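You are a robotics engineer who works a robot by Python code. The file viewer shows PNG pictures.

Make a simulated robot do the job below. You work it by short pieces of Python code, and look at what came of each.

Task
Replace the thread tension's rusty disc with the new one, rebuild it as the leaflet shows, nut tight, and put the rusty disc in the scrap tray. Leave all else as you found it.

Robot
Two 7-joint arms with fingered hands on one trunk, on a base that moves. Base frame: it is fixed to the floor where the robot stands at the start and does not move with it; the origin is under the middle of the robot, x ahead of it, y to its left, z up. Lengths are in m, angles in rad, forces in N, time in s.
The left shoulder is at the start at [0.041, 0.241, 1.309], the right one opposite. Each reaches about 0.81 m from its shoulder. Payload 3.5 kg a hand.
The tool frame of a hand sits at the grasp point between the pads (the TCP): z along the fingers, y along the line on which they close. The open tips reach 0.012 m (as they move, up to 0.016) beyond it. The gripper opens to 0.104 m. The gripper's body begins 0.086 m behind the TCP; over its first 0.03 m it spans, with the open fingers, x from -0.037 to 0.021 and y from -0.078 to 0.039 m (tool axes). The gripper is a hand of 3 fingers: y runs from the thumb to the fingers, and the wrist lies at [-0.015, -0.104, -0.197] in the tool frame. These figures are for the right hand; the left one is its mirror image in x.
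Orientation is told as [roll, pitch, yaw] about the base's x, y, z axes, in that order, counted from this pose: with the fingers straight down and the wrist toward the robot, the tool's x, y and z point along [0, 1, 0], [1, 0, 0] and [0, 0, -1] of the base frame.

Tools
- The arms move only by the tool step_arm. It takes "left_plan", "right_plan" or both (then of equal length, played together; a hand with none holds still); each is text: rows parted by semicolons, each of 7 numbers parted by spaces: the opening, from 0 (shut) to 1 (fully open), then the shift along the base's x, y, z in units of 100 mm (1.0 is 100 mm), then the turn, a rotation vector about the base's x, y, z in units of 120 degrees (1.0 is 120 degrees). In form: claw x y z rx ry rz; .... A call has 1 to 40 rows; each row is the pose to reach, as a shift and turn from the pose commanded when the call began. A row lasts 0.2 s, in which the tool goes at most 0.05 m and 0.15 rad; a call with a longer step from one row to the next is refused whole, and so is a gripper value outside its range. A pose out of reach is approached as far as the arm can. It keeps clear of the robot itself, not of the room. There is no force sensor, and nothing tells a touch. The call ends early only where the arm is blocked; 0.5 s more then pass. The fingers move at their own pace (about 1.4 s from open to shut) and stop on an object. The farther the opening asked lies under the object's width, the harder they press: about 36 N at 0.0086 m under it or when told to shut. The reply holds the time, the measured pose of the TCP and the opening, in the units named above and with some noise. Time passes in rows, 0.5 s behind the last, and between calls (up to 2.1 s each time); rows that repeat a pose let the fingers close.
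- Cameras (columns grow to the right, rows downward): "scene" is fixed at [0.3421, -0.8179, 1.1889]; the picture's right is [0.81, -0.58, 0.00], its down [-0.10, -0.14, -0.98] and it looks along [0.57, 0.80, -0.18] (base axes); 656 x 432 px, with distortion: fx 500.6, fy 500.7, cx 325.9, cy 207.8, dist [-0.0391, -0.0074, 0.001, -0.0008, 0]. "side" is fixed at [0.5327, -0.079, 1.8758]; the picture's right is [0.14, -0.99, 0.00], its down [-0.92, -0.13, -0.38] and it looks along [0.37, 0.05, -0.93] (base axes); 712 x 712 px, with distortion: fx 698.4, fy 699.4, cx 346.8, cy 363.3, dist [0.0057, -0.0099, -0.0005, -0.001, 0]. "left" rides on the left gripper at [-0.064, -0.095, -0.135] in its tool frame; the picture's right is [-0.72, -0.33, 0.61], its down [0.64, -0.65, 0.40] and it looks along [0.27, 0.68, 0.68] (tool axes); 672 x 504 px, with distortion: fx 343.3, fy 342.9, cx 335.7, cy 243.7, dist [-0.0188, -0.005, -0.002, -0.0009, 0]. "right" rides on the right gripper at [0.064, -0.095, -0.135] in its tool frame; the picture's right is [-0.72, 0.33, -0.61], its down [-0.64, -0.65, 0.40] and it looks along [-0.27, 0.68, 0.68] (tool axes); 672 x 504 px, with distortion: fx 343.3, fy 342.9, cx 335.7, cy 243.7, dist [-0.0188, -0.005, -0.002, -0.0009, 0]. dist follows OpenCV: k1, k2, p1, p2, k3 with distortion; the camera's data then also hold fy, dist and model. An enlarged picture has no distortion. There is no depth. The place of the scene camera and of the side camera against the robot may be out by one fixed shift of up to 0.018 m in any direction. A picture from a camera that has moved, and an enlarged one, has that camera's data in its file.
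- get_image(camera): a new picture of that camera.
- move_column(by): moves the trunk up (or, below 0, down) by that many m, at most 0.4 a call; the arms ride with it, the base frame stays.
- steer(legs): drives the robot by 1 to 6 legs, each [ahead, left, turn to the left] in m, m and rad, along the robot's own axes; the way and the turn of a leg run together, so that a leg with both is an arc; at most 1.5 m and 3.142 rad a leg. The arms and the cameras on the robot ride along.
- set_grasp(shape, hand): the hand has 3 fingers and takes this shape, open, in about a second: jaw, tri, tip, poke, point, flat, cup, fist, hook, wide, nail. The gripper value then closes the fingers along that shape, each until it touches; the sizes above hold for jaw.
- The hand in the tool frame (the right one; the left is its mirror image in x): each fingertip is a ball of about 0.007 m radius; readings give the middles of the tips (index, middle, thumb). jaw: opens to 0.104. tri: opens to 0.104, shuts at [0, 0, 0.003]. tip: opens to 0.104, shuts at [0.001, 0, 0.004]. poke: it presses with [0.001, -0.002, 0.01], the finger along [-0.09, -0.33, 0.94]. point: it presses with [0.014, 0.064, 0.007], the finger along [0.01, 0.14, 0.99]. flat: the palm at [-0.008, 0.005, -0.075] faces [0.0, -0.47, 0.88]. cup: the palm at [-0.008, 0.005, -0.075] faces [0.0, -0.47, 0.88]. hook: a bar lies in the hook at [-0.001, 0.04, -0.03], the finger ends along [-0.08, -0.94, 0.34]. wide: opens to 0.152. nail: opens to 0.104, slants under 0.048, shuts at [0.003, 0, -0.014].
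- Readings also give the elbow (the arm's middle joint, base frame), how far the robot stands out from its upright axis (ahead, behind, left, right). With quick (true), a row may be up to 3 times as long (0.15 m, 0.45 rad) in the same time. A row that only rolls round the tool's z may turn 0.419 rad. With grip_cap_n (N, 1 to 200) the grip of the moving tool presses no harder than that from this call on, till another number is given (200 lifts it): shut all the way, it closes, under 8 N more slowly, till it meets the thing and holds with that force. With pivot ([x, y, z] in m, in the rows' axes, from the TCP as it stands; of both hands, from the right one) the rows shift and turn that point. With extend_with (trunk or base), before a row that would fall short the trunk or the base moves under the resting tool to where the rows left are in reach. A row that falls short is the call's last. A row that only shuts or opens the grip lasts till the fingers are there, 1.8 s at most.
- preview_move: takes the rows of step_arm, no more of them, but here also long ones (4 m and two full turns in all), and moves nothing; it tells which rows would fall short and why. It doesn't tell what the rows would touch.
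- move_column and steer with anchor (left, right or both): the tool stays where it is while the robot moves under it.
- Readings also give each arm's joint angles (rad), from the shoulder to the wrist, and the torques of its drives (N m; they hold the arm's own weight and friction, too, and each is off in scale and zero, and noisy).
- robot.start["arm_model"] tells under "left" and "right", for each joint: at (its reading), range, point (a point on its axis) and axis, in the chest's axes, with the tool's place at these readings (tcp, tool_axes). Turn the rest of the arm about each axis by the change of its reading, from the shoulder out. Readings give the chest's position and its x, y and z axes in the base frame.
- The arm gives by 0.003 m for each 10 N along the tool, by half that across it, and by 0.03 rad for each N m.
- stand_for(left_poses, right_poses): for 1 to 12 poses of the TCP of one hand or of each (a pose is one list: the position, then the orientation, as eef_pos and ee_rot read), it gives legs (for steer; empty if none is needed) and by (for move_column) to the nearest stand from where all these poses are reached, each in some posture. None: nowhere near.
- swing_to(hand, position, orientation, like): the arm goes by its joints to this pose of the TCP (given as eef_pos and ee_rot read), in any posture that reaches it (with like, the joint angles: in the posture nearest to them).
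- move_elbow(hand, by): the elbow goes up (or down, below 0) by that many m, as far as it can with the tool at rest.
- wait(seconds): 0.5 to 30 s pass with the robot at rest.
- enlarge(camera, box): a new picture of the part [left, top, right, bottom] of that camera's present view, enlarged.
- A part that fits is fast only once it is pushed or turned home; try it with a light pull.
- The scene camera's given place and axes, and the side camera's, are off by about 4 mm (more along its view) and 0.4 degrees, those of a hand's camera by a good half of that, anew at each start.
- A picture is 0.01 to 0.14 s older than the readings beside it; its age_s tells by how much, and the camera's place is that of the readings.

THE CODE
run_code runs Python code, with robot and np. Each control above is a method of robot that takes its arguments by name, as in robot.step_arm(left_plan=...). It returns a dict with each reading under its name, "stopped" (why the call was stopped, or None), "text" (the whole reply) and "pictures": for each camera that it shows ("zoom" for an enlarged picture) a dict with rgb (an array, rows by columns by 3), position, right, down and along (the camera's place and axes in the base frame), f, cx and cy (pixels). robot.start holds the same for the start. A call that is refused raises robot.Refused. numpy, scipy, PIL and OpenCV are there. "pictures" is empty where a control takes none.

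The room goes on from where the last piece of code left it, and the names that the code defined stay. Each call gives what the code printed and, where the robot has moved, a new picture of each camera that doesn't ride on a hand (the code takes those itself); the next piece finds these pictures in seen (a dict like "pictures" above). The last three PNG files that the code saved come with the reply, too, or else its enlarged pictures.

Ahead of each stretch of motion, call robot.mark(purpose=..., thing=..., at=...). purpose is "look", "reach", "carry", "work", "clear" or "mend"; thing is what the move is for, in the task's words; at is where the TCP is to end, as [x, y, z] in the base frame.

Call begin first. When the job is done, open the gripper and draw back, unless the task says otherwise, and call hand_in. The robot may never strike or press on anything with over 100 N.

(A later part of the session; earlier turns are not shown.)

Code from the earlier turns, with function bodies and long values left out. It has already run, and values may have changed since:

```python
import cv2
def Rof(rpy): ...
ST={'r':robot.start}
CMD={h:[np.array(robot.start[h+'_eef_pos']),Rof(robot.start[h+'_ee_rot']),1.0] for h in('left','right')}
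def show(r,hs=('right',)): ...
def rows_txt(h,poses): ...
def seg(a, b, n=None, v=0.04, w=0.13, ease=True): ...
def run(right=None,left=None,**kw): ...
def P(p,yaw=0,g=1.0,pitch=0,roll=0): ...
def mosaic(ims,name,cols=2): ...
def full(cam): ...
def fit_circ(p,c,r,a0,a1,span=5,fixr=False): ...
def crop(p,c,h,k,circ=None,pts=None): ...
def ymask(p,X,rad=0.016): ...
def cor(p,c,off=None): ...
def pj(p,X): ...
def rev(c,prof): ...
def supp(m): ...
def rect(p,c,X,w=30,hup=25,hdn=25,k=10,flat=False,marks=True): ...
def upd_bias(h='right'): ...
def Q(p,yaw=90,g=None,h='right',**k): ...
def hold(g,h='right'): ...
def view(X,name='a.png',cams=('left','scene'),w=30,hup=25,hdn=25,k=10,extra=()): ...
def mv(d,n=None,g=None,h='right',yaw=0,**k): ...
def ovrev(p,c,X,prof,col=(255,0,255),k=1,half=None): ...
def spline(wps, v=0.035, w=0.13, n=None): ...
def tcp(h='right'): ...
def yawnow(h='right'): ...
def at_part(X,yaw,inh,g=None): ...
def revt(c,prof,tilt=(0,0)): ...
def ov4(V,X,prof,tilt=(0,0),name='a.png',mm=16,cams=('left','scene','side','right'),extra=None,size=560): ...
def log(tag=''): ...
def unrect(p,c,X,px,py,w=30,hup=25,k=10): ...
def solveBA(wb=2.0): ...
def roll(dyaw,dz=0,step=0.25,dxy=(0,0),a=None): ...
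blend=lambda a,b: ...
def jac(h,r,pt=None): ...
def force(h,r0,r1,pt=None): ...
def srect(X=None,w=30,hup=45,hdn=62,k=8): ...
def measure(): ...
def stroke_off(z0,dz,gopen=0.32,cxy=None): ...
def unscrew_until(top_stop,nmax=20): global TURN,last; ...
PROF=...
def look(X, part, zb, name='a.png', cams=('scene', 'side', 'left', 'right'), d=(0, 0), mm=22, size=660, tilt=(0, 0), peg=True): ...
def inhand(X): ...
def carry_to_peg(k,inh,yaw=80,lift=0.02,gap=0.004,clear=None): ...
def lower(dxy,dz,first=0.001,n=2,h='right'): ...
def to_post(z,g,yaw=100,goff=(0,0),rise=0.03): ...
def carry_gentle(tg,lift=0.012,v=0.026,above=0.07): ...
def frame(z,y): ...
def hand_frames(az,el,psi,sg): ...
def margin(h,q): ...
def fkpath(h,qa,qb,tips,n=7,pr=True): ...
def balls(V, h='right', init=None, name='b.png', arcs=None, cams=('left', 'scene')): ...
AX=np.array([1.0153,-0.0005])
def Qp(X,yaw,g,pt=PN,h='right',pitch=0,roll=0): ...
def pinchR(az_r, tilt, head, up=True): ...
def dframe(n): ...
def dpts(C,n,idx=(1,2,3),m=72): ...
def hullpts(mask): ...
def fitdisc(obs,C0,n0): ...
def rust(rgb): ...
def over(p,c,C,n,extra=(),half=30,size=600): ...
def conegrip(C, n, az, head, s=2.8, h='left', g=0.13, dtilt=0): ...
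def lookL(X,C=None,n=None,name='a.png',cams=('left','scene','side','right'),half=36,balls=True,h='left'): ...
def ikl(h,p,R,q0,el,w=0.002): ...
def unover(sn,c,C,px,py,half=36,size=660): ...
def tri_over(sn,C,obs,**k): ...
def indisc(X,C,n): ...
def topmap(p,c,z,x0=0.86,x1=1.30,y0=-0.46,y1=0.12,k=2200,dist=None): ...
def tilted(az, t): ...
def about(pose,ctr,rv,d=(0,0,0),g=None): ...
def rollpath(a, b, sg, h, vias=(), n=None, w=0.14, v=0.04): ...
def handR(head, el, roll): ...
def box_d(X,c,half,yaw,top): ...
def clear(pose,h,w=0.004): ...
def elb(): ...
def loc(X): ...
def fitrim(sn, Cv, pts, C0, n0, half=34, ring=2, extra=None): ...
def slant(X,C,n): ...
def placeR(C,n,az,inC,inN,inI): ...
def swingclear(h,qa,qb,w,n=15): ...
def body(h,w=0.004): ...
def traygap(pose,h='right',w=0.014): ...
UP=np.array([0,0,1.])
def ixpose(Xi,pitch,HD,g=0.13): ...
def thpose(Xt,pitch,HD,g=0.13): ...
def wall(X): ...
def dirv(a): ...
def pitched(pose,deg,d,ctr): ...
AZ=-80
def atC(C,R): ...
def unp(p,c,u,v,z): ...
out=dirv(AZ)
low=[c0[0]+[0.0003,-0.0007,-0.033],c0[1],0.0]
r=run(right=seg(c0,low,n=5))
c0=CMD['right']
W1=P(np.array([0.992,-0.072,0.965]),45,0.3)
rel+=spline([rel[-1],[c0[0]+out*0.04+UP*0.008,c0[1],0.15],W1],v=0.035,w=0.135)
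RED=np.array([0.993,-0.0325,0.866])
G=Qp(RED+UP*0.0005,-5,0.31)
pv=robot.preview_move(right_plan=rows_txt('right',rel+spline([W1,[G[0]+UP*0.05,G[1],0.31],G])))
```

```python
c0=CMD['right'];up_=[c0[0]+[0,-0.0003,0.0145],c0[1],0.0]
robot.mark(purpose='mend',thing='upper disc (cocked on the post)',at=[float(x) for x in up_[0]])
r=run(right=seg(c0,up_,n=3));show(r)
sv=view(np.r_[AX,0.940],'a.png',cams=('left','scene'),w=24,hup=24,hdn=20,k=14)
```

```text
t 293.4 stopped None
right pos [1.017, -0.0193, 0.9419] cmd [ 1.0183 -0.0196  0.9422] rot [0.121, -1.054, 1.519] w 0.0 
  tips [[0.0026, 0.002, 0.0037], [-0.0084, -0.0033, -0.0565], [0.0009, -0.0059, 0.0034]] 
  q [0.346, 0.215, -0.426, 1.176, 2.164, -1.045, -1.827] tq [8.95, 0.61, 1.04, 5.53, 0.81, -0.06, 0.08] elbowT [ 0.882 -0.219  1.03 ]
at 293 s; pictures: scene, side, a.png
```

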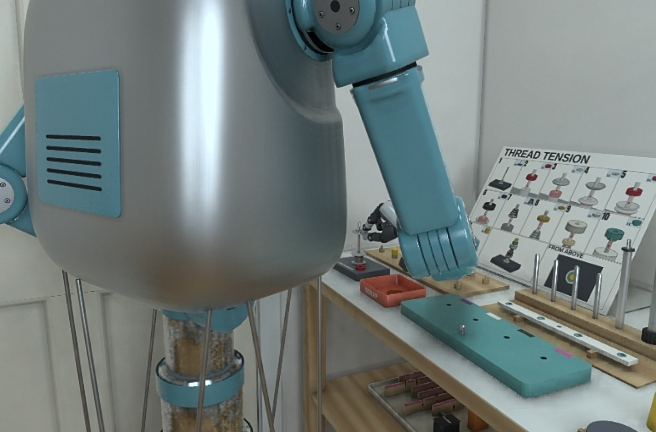

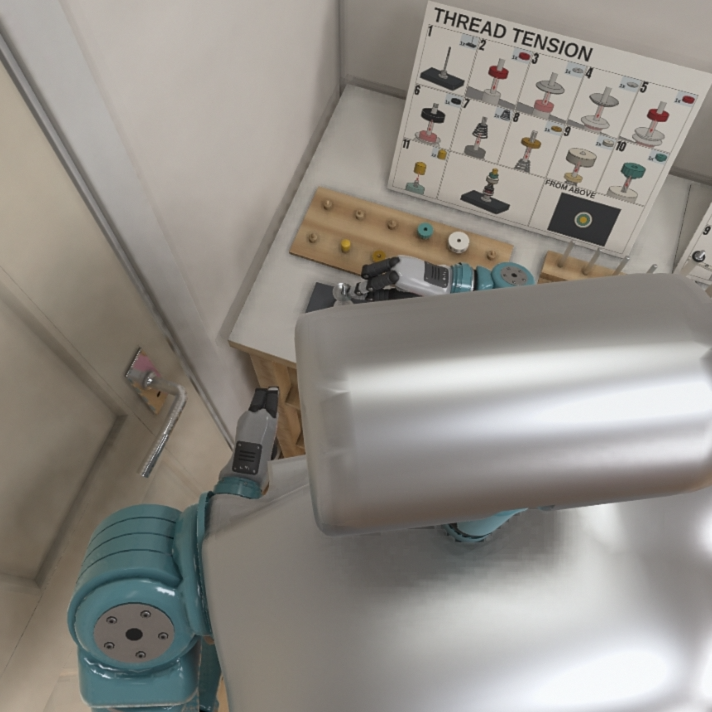

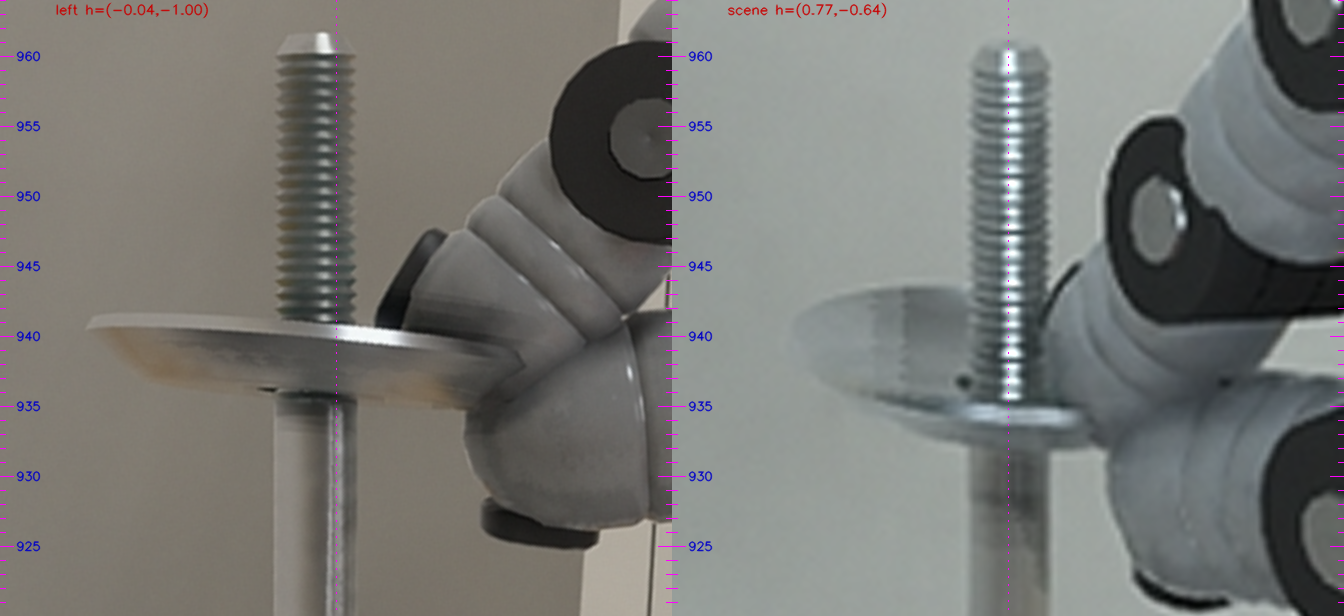

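```python
c0=CMD['right']
robot.mark(purpose='clear',thing='upper disc',at=[float(x) for x in W1[0]])
rel=[[c0[0]+out*0.003,c0[1],0.05],[c0[0]+out*0.011,c0[1],0.12]]
rel+=spline([rel[-1],[c0[0]+out*0.04+UP*0.006,c0[1],0.15],W1],v=0.035,w=0.135)
r=run(right=rel);show(r)
sv=view(np.r_[AX,0.892],'a.png',cams=('left','scene'),w=45,hup=25,hdn=32,k=8)
```

```text
t 296.6 stopped None
right pos [0.9914, -0.0712, 0.9654] cmd [ 0.992 -0.072  0.965] rot [0.0, 0.004, 0.786] w 0.034 
  tips [[0.0002, 0.0222, 0.0042], [-0.0076, -0.0038, -0.0473], [-0.0001, -0.0237, 0.0034]] 
  q [0.393, 0.229, -0.696, 2.072, 0.208, -1.546, 0.36] tq [8.96, -0.9, 1.69, 4.61, -0.14, 0.63, 0.03] elbowT [ 0.891 -0.212  1.032]
at 297 s; pictures: scene, side, a.png
```

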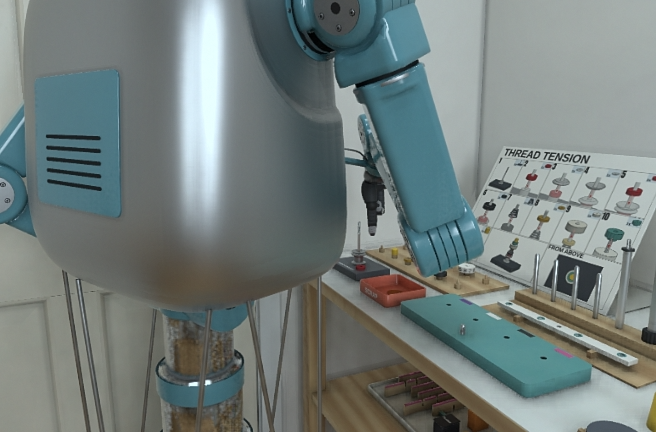

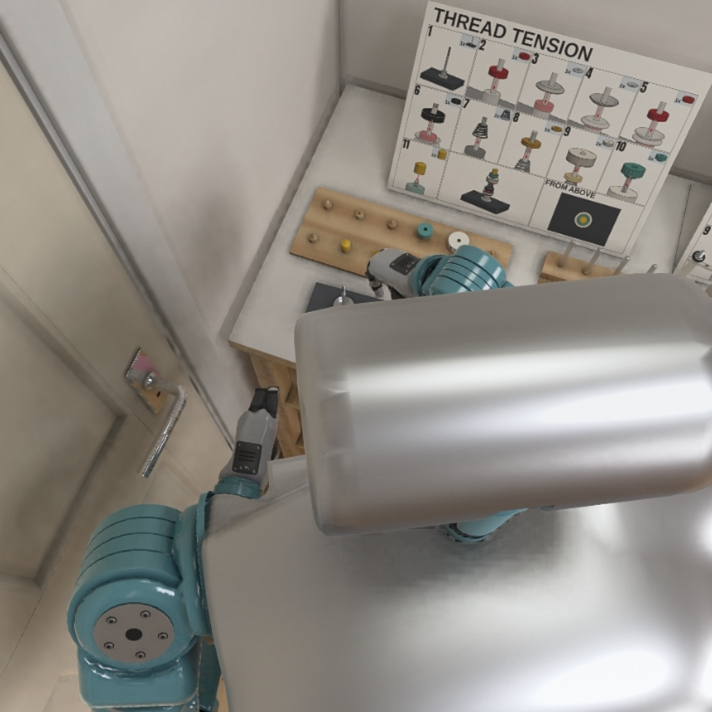

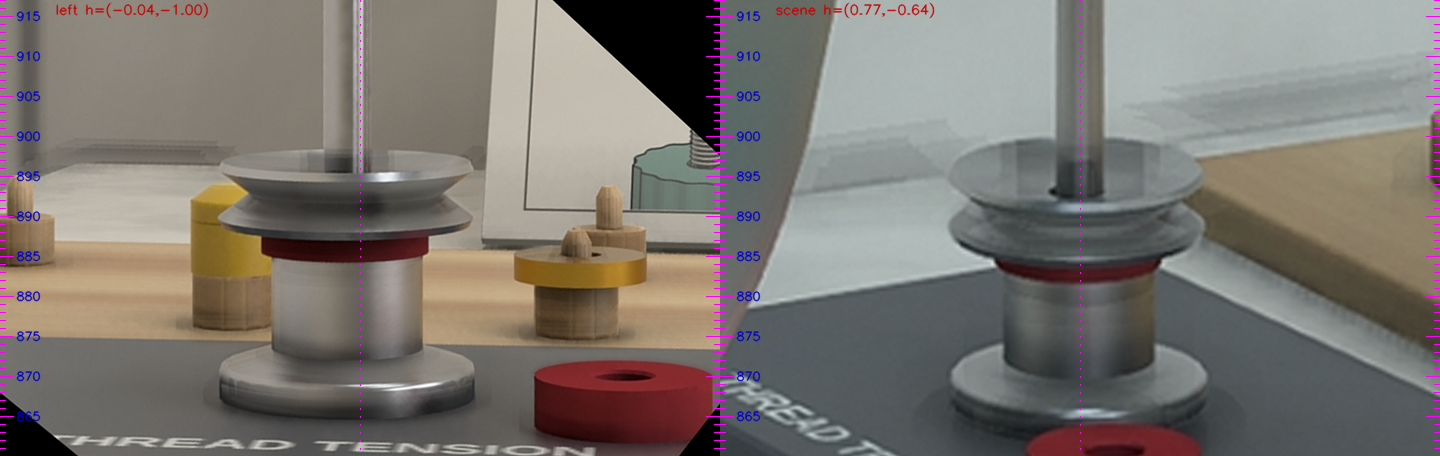

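```python
robot.mark(purpose='reach',thing='upper red washer',at=[float(x) for x in G[0]])
r=robot.set_grasp(shape='nail',hand='right');ST['r']=r;CMD['right'][2]=1.0;show(r)
print(PROF.keys())
PROF['red']=[(0.0034,0),(0.0105,0),(0.0105,0.006),(0.0034,0.006)]
print(PROF['brass'],PROF['black'])
sv=view(np.r_[RED[:2],0.869],'a.png',cams=('left','scene'),w=40,hup=20,hdn=12,k=9)
```

```text
t 297.5 stopped None
right pos [0.9915, -0.0711, 0.9654] cmd [ 0.992 -0.072  0.965] rot [-0.001, 0.002, 0.788] w 0.0957 
  tips [[0.0003, 0.0553, 0.0034], [-0.0076, -0.0038, -0.0473], [0.0003, -0.057, 0.0028]] 
  q [0.394, 0.229, -0.696, 2.072, 0.208, -1.546, 0.358] tq [8.45, -0.34, 1.83, 4.85, -0.03, 0.72, -0.01] elbowT [ 0.891 -0.212  1.032]
dict_keys(['nut', 'dial', 'brass', 'spring', 'black', 'disc', 'cap', 'dome'])
[(0.0108, 0), (0.0108, 0.004), (0.0035, 0.004)] [(0.014, 0), (0.014, 0.0076), (0.0035, 0.0076)]
at 298 s; pictures: scene, side, a.png
```

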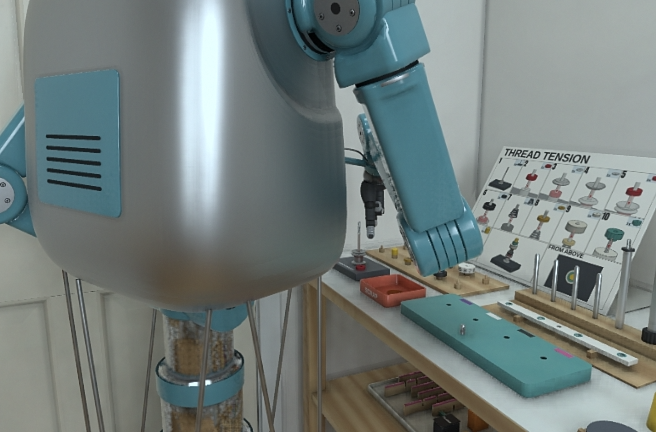

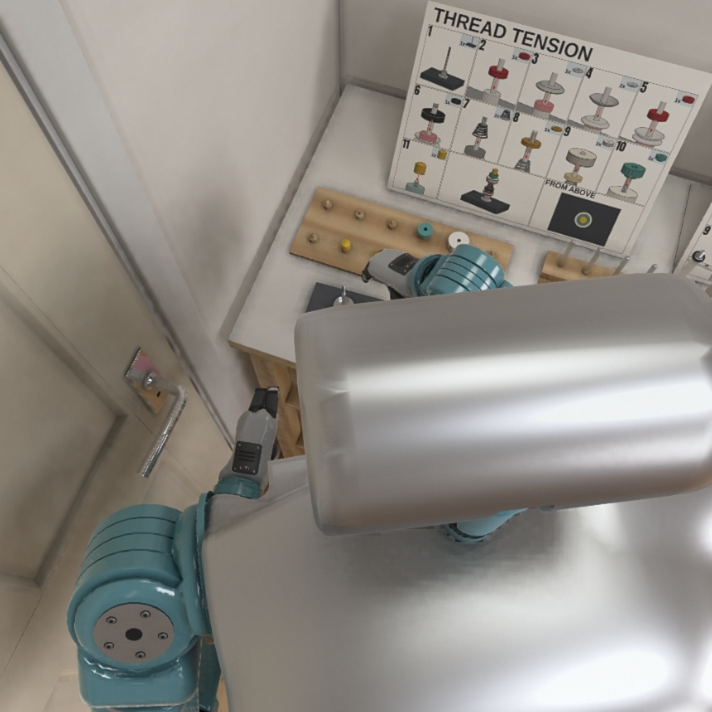

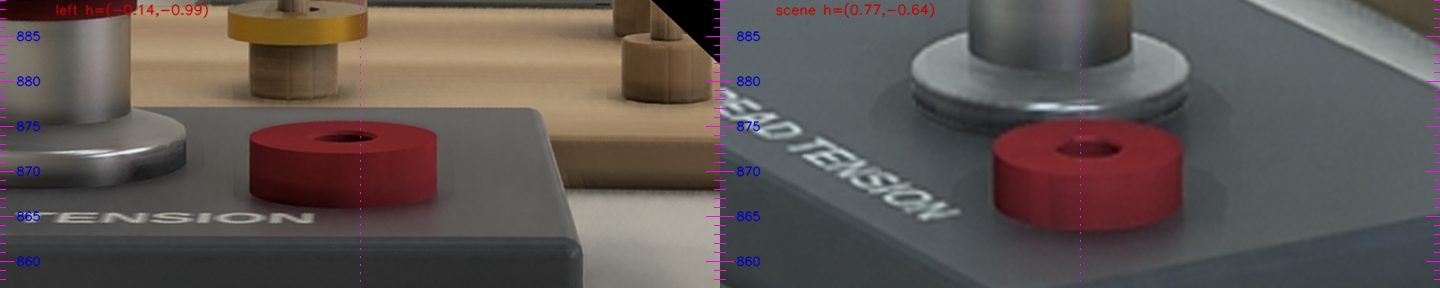

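```python
RED=np.array([0.9943,-0.0323,0.8663]);YR=-5
G=Qp(RED+UP*0.0065,YR,0.32)
c0=CMD['right']
path=spline([c0,Qp(RED+[0,-0.012,0.065],YR+8,0.32),Qp(RED+UP*0.035,YR,0.32),G],v=0.035,w=0.14)
for i,p in enumerate(path): p[2]=max(0.32,1.0-0.17*(i+1))
print(len(path))
r=run(right=path);show(r)
sv=view(np.r_[RED[:2],0.872],'a.png',cams=('left','scene'),w=36,hup=26,hdn=12,k=10,extra=('right',))
```

```text
9
t 299.9 stopped None
right pos [0.9941, -0.0321, 0.8637] cmd [ 0.9947 -0.0328  0.8653] rot [0.001, 0.001, -0.089] w 0.0338 
  tips [[0.0015, 0.0239, -0.0132], [-0.009, -0.0042, -0.0477], [0.001, -0.0238, -0.0148]] 
  q [0.435, -0.017, -0.976, 1.545, -0.333, -1.634, 1.33] tq [8.15, -3.22, 1.22, 5.32, -0.5, 0.28, -0.04] elbowT [ 0.857 -0.14   1.036]
at 300 s; pictures: scene, side, a.png
```

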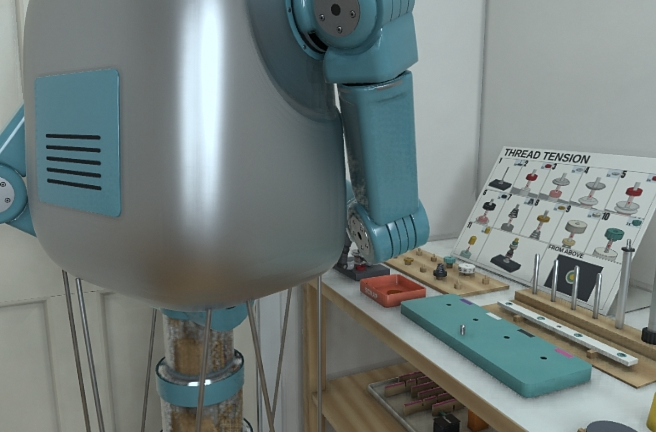

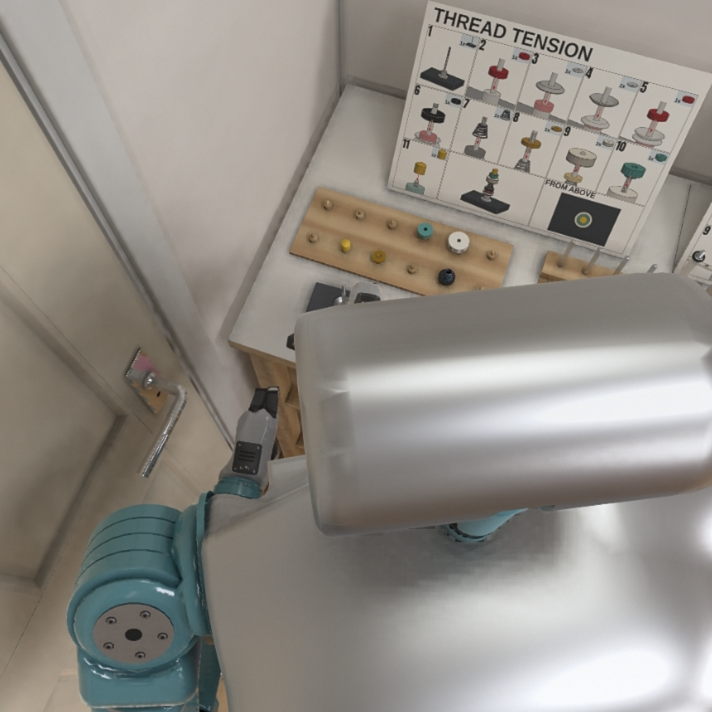

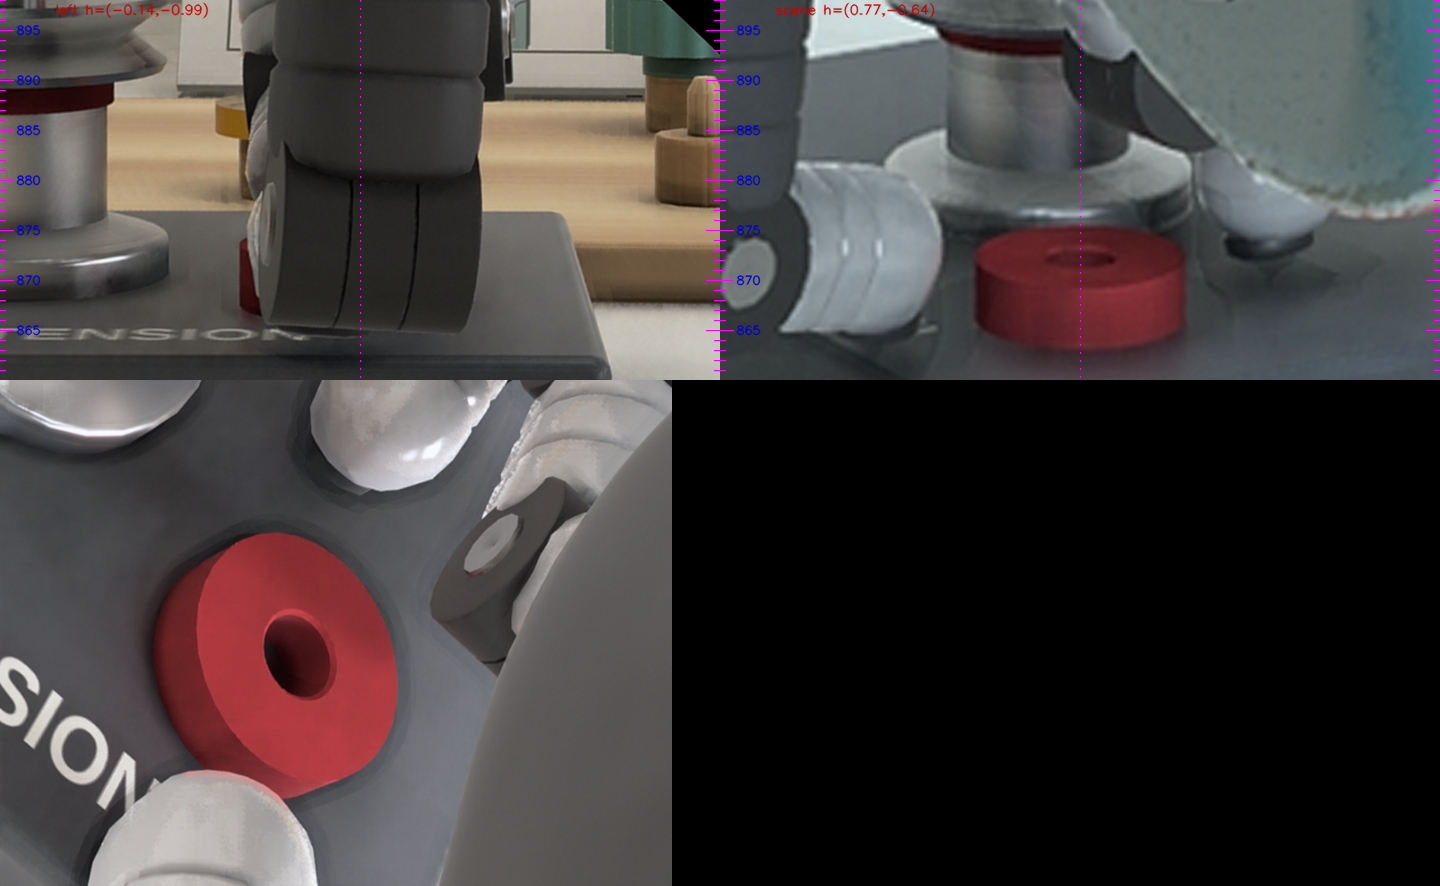

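```python
r=ST['r'];Rh=Rof(r['right_ee_rot']);t=[tcp()+Rh@np.array(v) for v in r['right_fingertips']]
print(np.round(t,4))
p=sv['right'];q=cor(p,'right')
def unpq(q,u,v,z):
    d=q['along']+q['right']*(u-q['cx'])/q['f']+q['down']*(v-q['cy'])/q['f'];return q['position']+d*(z-q['position'][2])/d[2]
Wt=unpq(q,298.5,655-380,0.8723);print('washer top',Wt,'in tool',np.round(Rh.T@(Wt-tcp())*1000,1))
print('tips px',pj(q,np.array(t)))
print('index',unpq(q,385,420-380,t[0][2]),'thumb',unpq(q,203,880-380,t[2][2]))
im=p['rgb'].copy()
for X,rad in((t[0],0.0068),(t[2],0.0082)):
    a,b=pj(q,X[None])[0];cv2.circle(im,(int(a),int(b)),int(rad*q['f']/np.linalg.norm(X-q['position'])),(255,0,255),1,cv2.LINE_AA)
for a,b in pj(q,revt(np.r_[Wt[:2],0.8663],PROF['red'],(0,0))): cv2.circle(im,(int(a),int(b)),1,(0,255,255),-1)
f=full('right')
mosaic([im,f['rgb']],'a.png',2)
```

```text
[[ 1.0181 -0.0327  0.8769]
 [ 0.9892 -0.0407  0.9114]
 [ 0.9705 -0.029   0.8785]]
washer top [ 0.9939 -0.0327  0.8723] in tool [-0.6 -0.1 -8.6]
tips px [[398.3318  38.1622]
 [710.5741 231.9128]
 [232.7818 488.6315]]
index [ 1.0169 -0.0315  0.8769] thumb [ 0.9684 -0.0269  0.8785]
at 300 s; pictures: a.png
```

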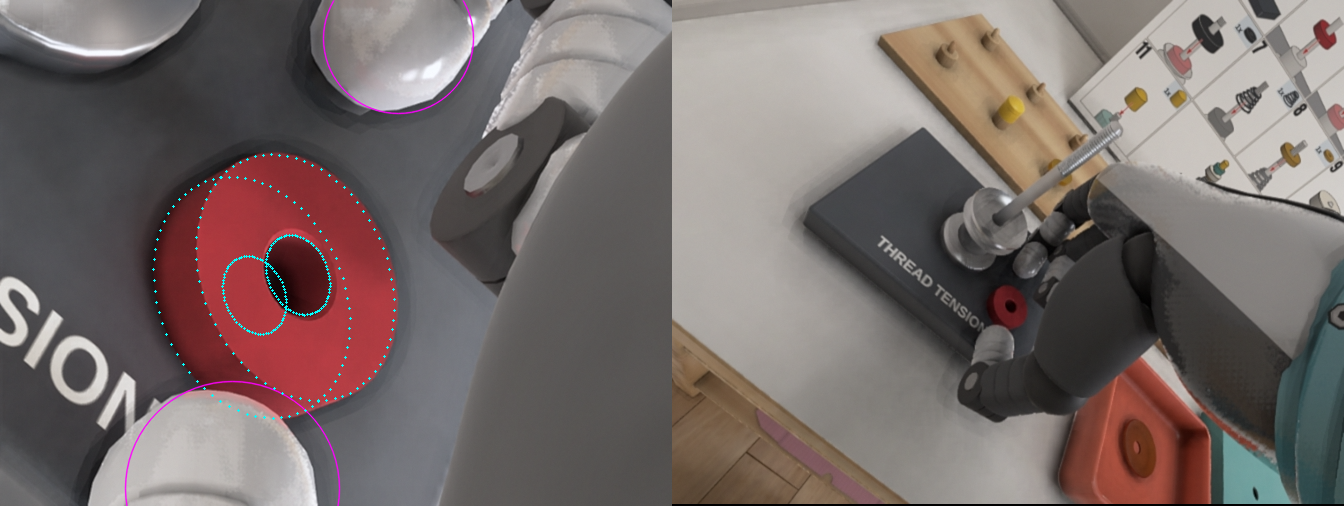

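```python
a=lower((-0.3,-2.0),0.0021,first=0.0008,n=1)
a+=[[a[-1][0],a[-1][1],0.0]]
r=run(right=a,grip_cap_n=5);show(r)
sv=view(np.r_[RED[:2],0.872],'a.png',cams=('left','scene'),w=36,hup=26,hdn=12,k=10,extra=('right',))
```

```text
t 302.1 stopped None
right pos [0.9947, -0.0353, 0.8627] cmd [ 0.9944 -0.0348  0.8632] rot [0.001, 0.001, -0.089] w 0.015 
  tips [[0.0032, 0.0142, -0.0132], [-0.0081, -0.0046, -0.052], [0.0035, -0.0171, -0.0153]] 
  q [0.431, -0.01, -0.974, 1.55, -0.332, -1.628, 1.328] tq [7.93, -3.25, 1.01, 4.36, -0.24, 0.14, -0.01] elbowT [ 0.858 -0.145  1.034]
at 302 s; pictures: scene, side, a.png
```

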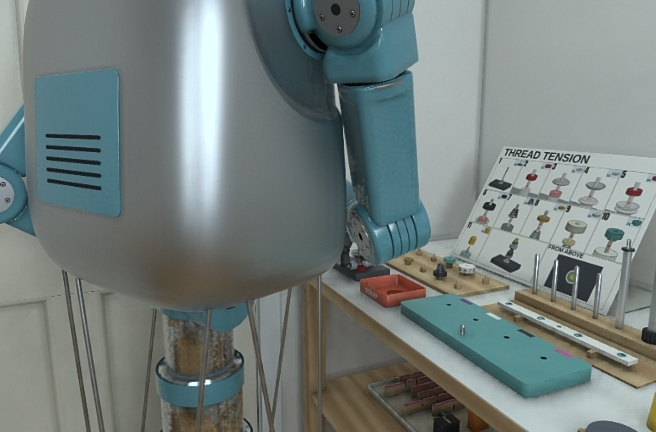

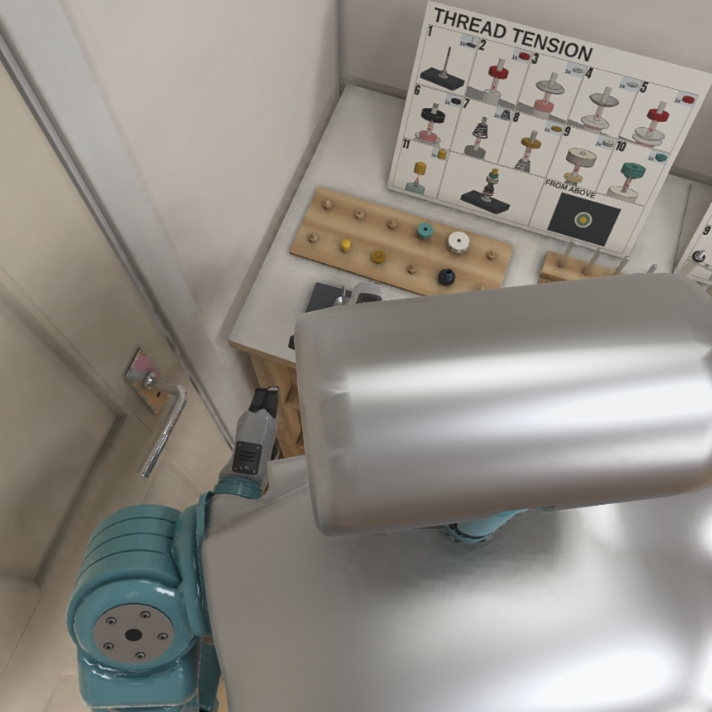

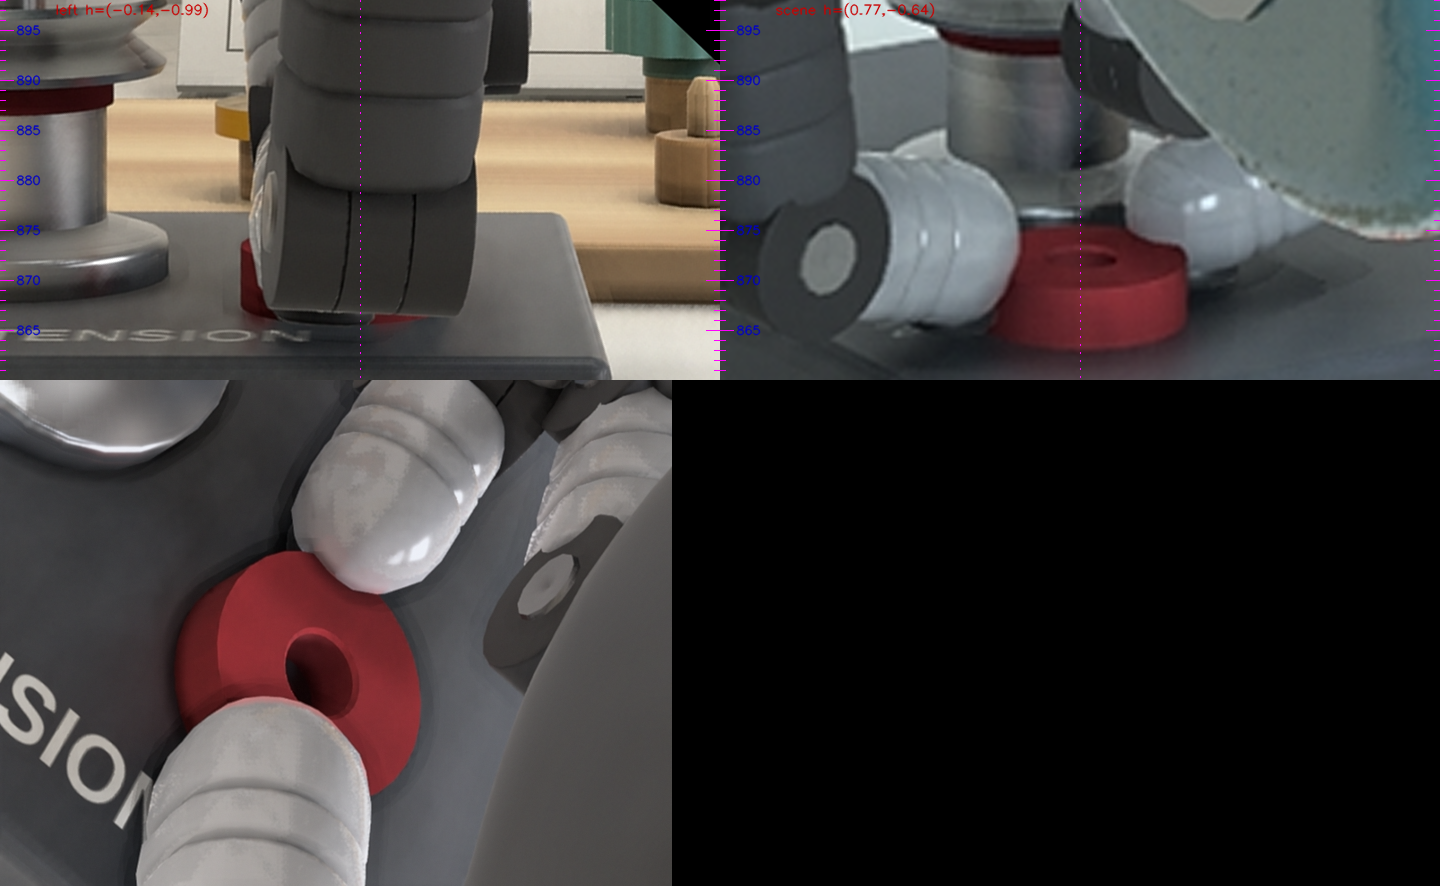

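```python
robot.mark(purpose='carry',thing='upper red washer',at=[float(AX[0]),float(AX[1]),0.896])
c0=CMD['right']
r=run(right=[[c0[0]+UP*z,c0[1],0.0] for z in(0.003,0.009,0.015)]);show(r)
sv=view(np.r_[RED[:2],0.882],'a.png',cams=('left','scene'),w=36,hup=22,hdn=20,k=10,extra=('right',))
```

```text
t 303.1 stopped None
right pos [0.9914, -0.0358, 0.8779] cmd [ 0.9944 -0.0348  0.8782] rot [0.001, 0.001, -0.088] w 0.0134 
  tips [[0.0032, 0.0142, -0.0132], [-0.0083, -0.0027, -0.0536], [0.0035, -0.0171, -0.0153]] 
  q [0.436, -0.012, -0.967, 1.595, -0.33, -1.676, 1.304] tq [9.22, -4.24, 1.39, 5.31, -0.43, 0.27, -0.03] elbowT [ 0.858 -0.142  1.034]
at 303 s; pictures: scene, side, a.png
```

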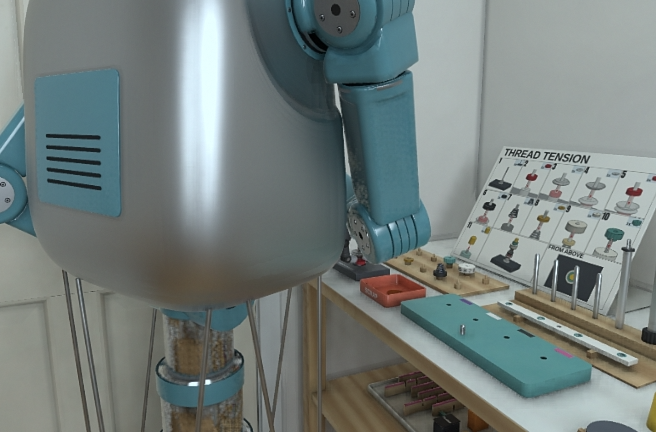

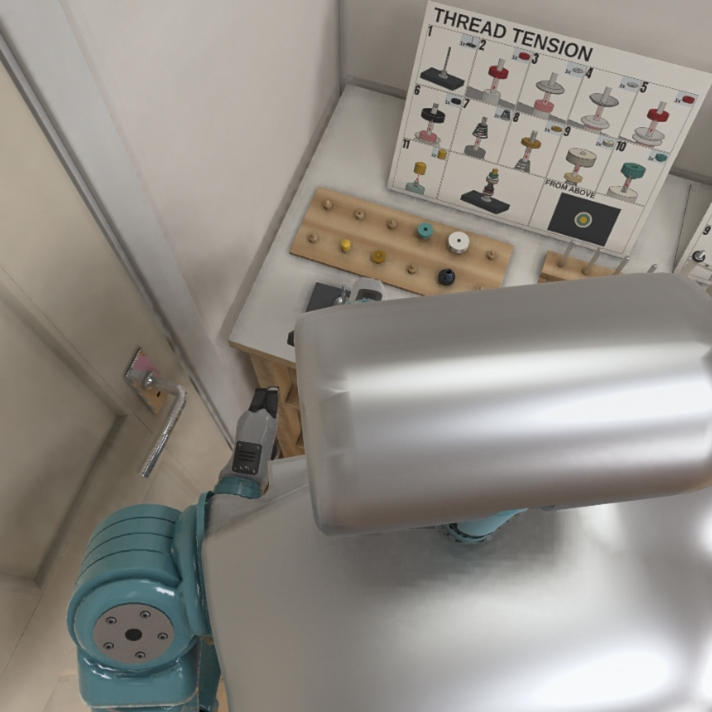

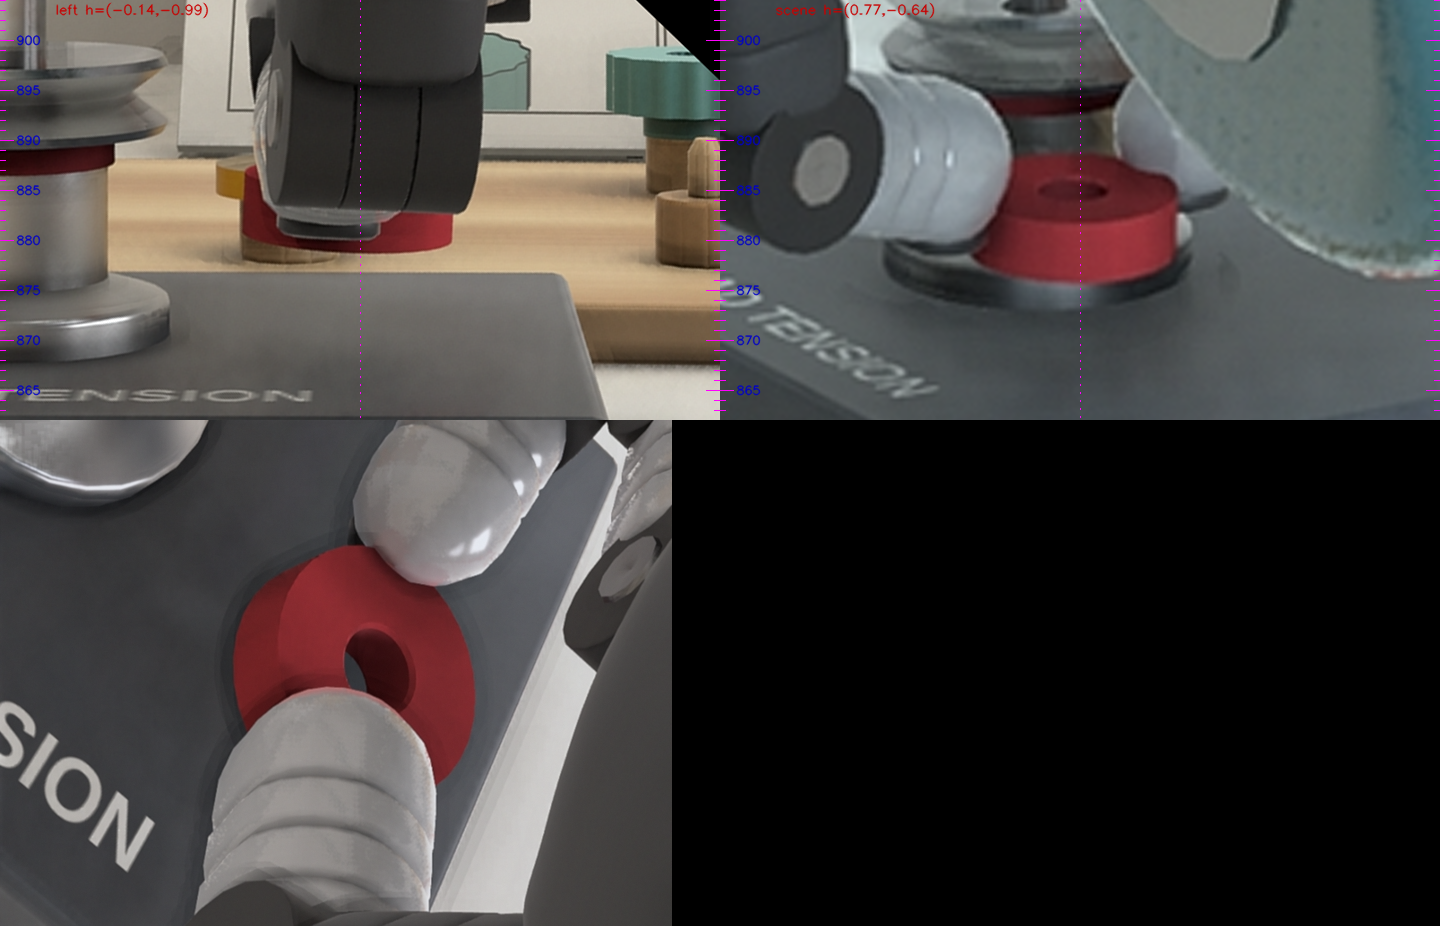

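```python
c0=CMD['right'];Wb=np.array([0.9934,-0.0324,0.8793]);inW=c0[1].T@(Wb-(c0[0]*0.5+tcp()*0.5));print(inW*1000)
def atW(X,yaw,g=0.0):
    R=Rof(np.radians([0,0,yaw]));return [np.array(X,float)-R@inW,R,g]
TW=atW([*AX,0.9655],85)
path=spline([c0,atW([0.993,-0.034,0.905],-3),atW([0.995,-0.036,0.962],18),atW([1.000,-0.026,0.985],45),atW([*AX,0.983],80),TW],v=0.024,w=0.135)
def postgap(p,w=0.03):
    Bn=np.array([[3,15,-13],[2,27,-14],[1,38,-16],[0,36,-35],[0,30,-58],[3,-17,-15],[3,-30,-16],[3,-40,-17],[4,-42,-45],[-9,6,-33],[-9,27,-33]])/1000
    X=p[0]+Bn@p[1].T;return round(1000*np.min(np.hypot(np.linalg.norm(X[:,:2]-AX,axis=1),np.maximum(X[:,2]-0.961,0))-0.012),1)
print(len(path),[postgap(p) for p in path])
r=run(right=path);show(r)
sv=view(np.r_[AX,0.963],'a.png',cams=('left','scene'),w=24,hup=18,hdn=14,k=14,extra=('side','right'))
```

```text
[ 2.9089  0.2531 -1.25  ]
14 [np.float64(21.8), np.float64(22.3), np.float64(20.5), np.float64(17.3), np.float64(16.8), np.float64(18.7), np.float64(20.5), np.float64(22.2), np.float64(23.3), np.float64(22.9), np.float64(22.6), np.float64(21.9), np.float64(17.1), np.float64(9.9)]
t 306.3 stopped None
right pos [1.0183, -0.0013, 0.9641] cmd [ 1.0182 -0.001   0.9642] rot [-0.003, -0.001, 1.484] w 0.0133 
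  tips [[0.0032, 0.0142, -0.0132], [-0.0083, -0.0027, -0.0536], [0.0035, -0.0171, -0.0153]] 
  q [0.799, 0.265, -0.911, 1.618, 0.888, -1.237, -0.225] tq [11.66, -1.13, 3.57, 4.1, 0.2, 0.8, 0.07] elbowT [ 0.978 -0.17   1.1  ]
at 306 s; pictures: scene, side, a.png
```

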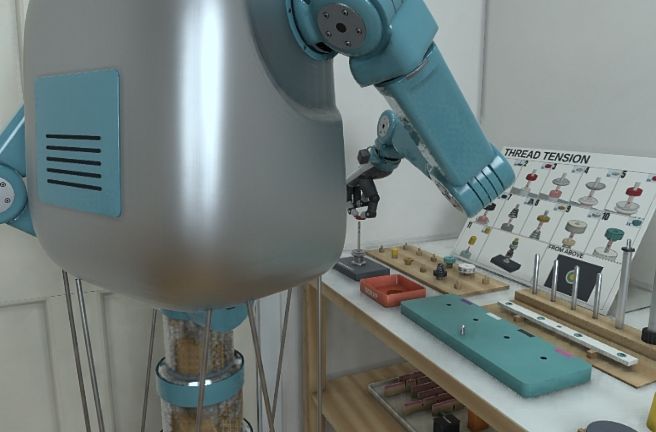

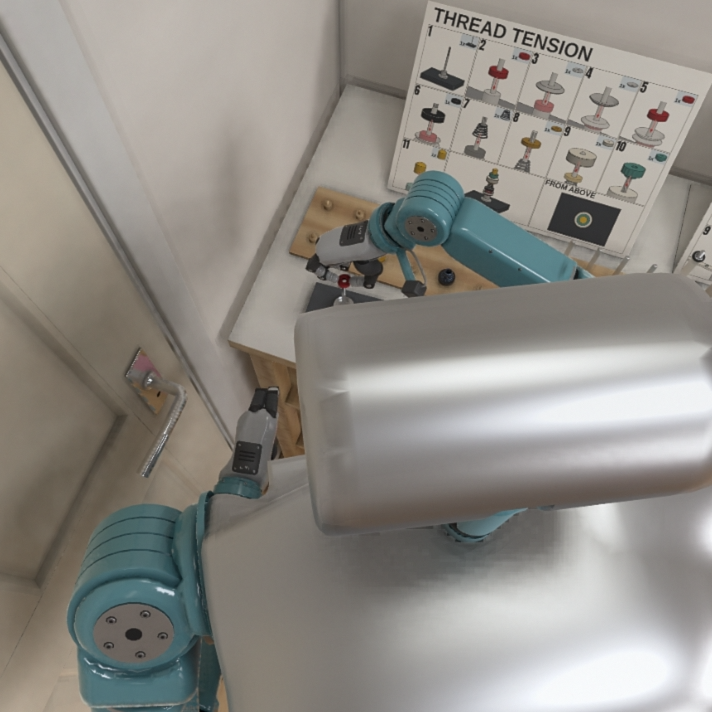

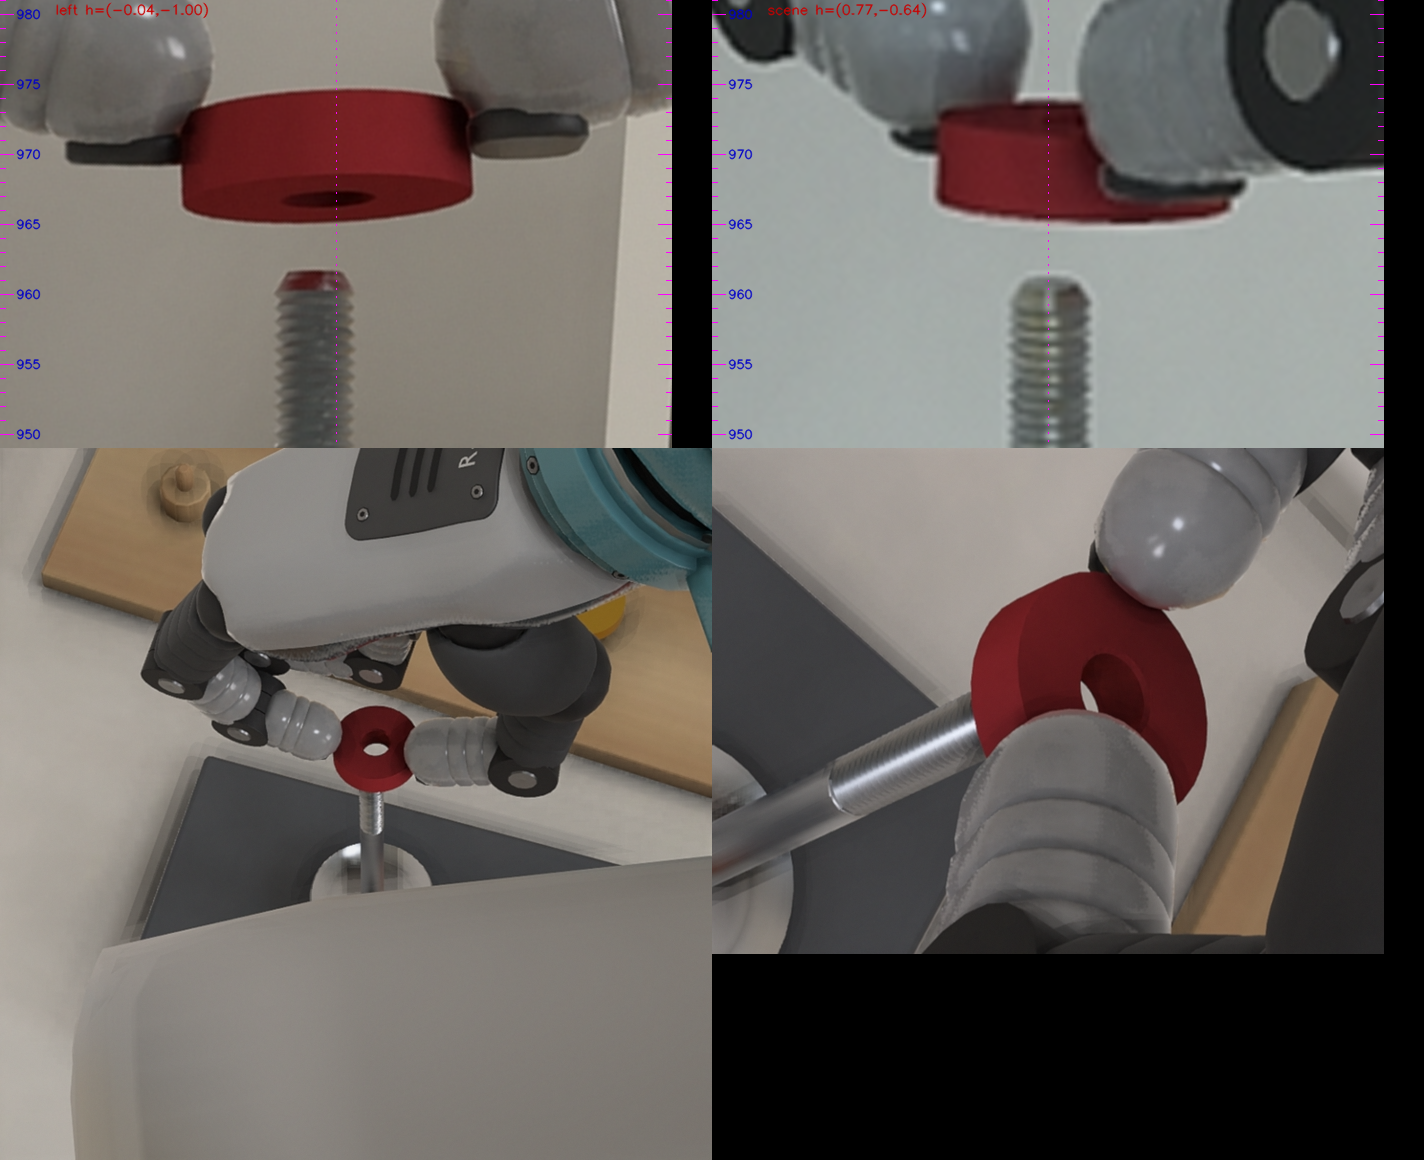

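```python
def corr(lo,so,hl=(-0.04,-1.0),hs=(0.77,-0.64)): return -np.linalg.solve(np.array([hl,hs]),[lo,so])
d=corr(0.93,2.43);print(d)
r=run(right=mv([d[0]/1000,d[1]/1000,-0.003],n=2));show(r)
sv=view(np.r_[AX,0.963],'a.png',cams=('left','scene'),w=24,hup=16,hdn=12,k=14)
```

```text
[-2.3062  1.0222]
t 307.0 stopped None
right pos [1.0166, -0.0003, 0.9613] cmd [1.0159 0.     0.9612] rot [-0.003, -0.001, 1.482] w 0.0133 
  tips [[0.0032, 0.0142, -0.0132], [-0.0083, -0.0027, -0.0536], [0.0035, -0.0171, -0.0153]] 
  q [0.792, 0.265, -0.915, 1.62, 0.881, -1.232, -0.222] tq [11.52, -1.04, 3.63, 4.38, 0.18, 0.8, 0.04] elbowT [ 0.973 -0.172  1.101]
at 307 s; pictures: scene, side, a.png
```

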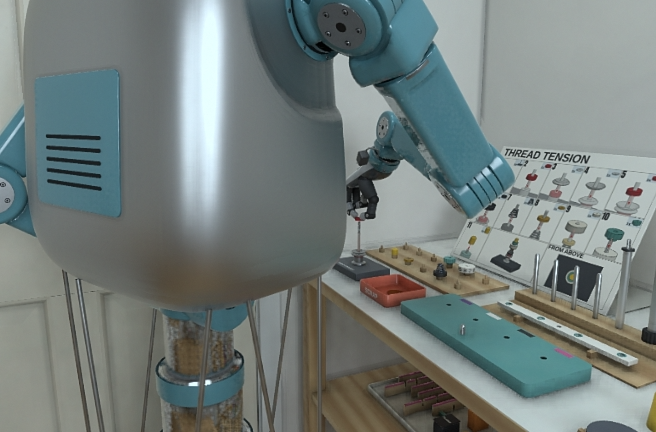

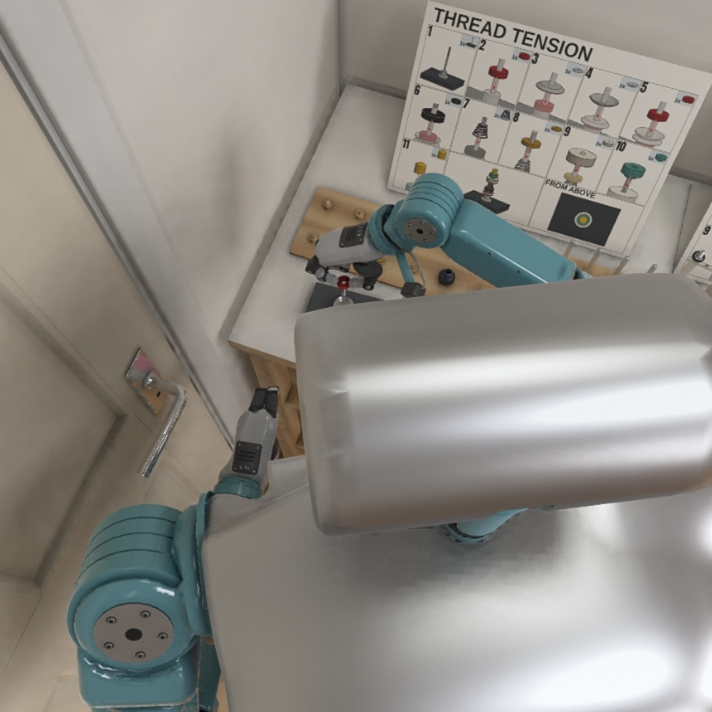

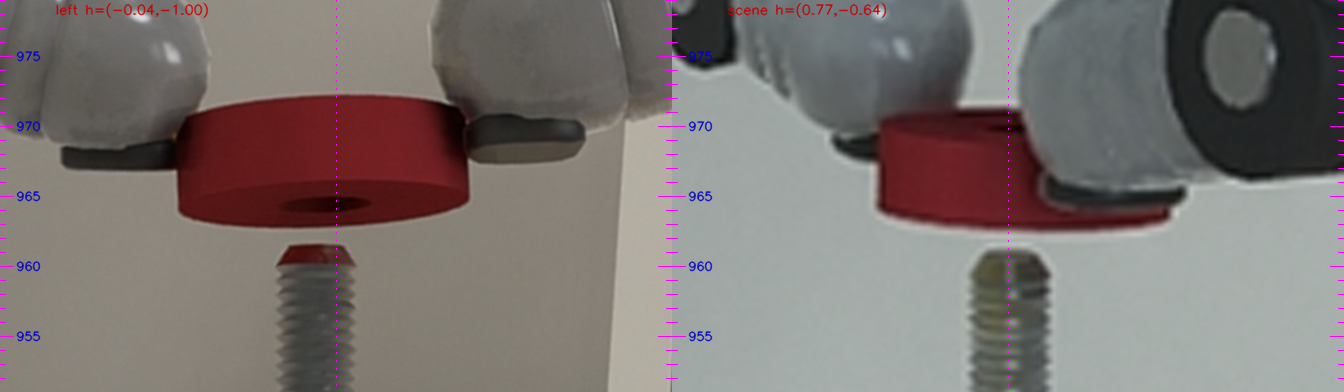

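```python
d=corr(0.54,0.96);print(d)
r=run(right=lower(d,0.011));show(r)
sv=view(np.r_[AX,0.958],'a.png',cams=('left','scene'),w=24,hup=16,hdn=12,k=14)
```

```text
[-0.7722  0.5709]
t 308.2 stopped None
right pos [1.0143, 0.0007, 0.9507] cmd [1.0151 0.0006 0.9502] rot [-0.003, -0.001, 1.482] w 0.0136 
  tips [[0.0029, 0.0131, -0.0128], [-0.0083, -0.0027, -0.0536], [0.0035, -0.0171, -0.0153]] 
  q [0.778, 0.257, -0.923, 1.599, 0.869, -1.208, -0.234] tq [11.07, -0.93, 3.27, 3.97, 0.34, 0.84, -0.01] elbowT [ 0.97  -0.173  1.095]
at 308 s; pictures: scene, side, a.png
```

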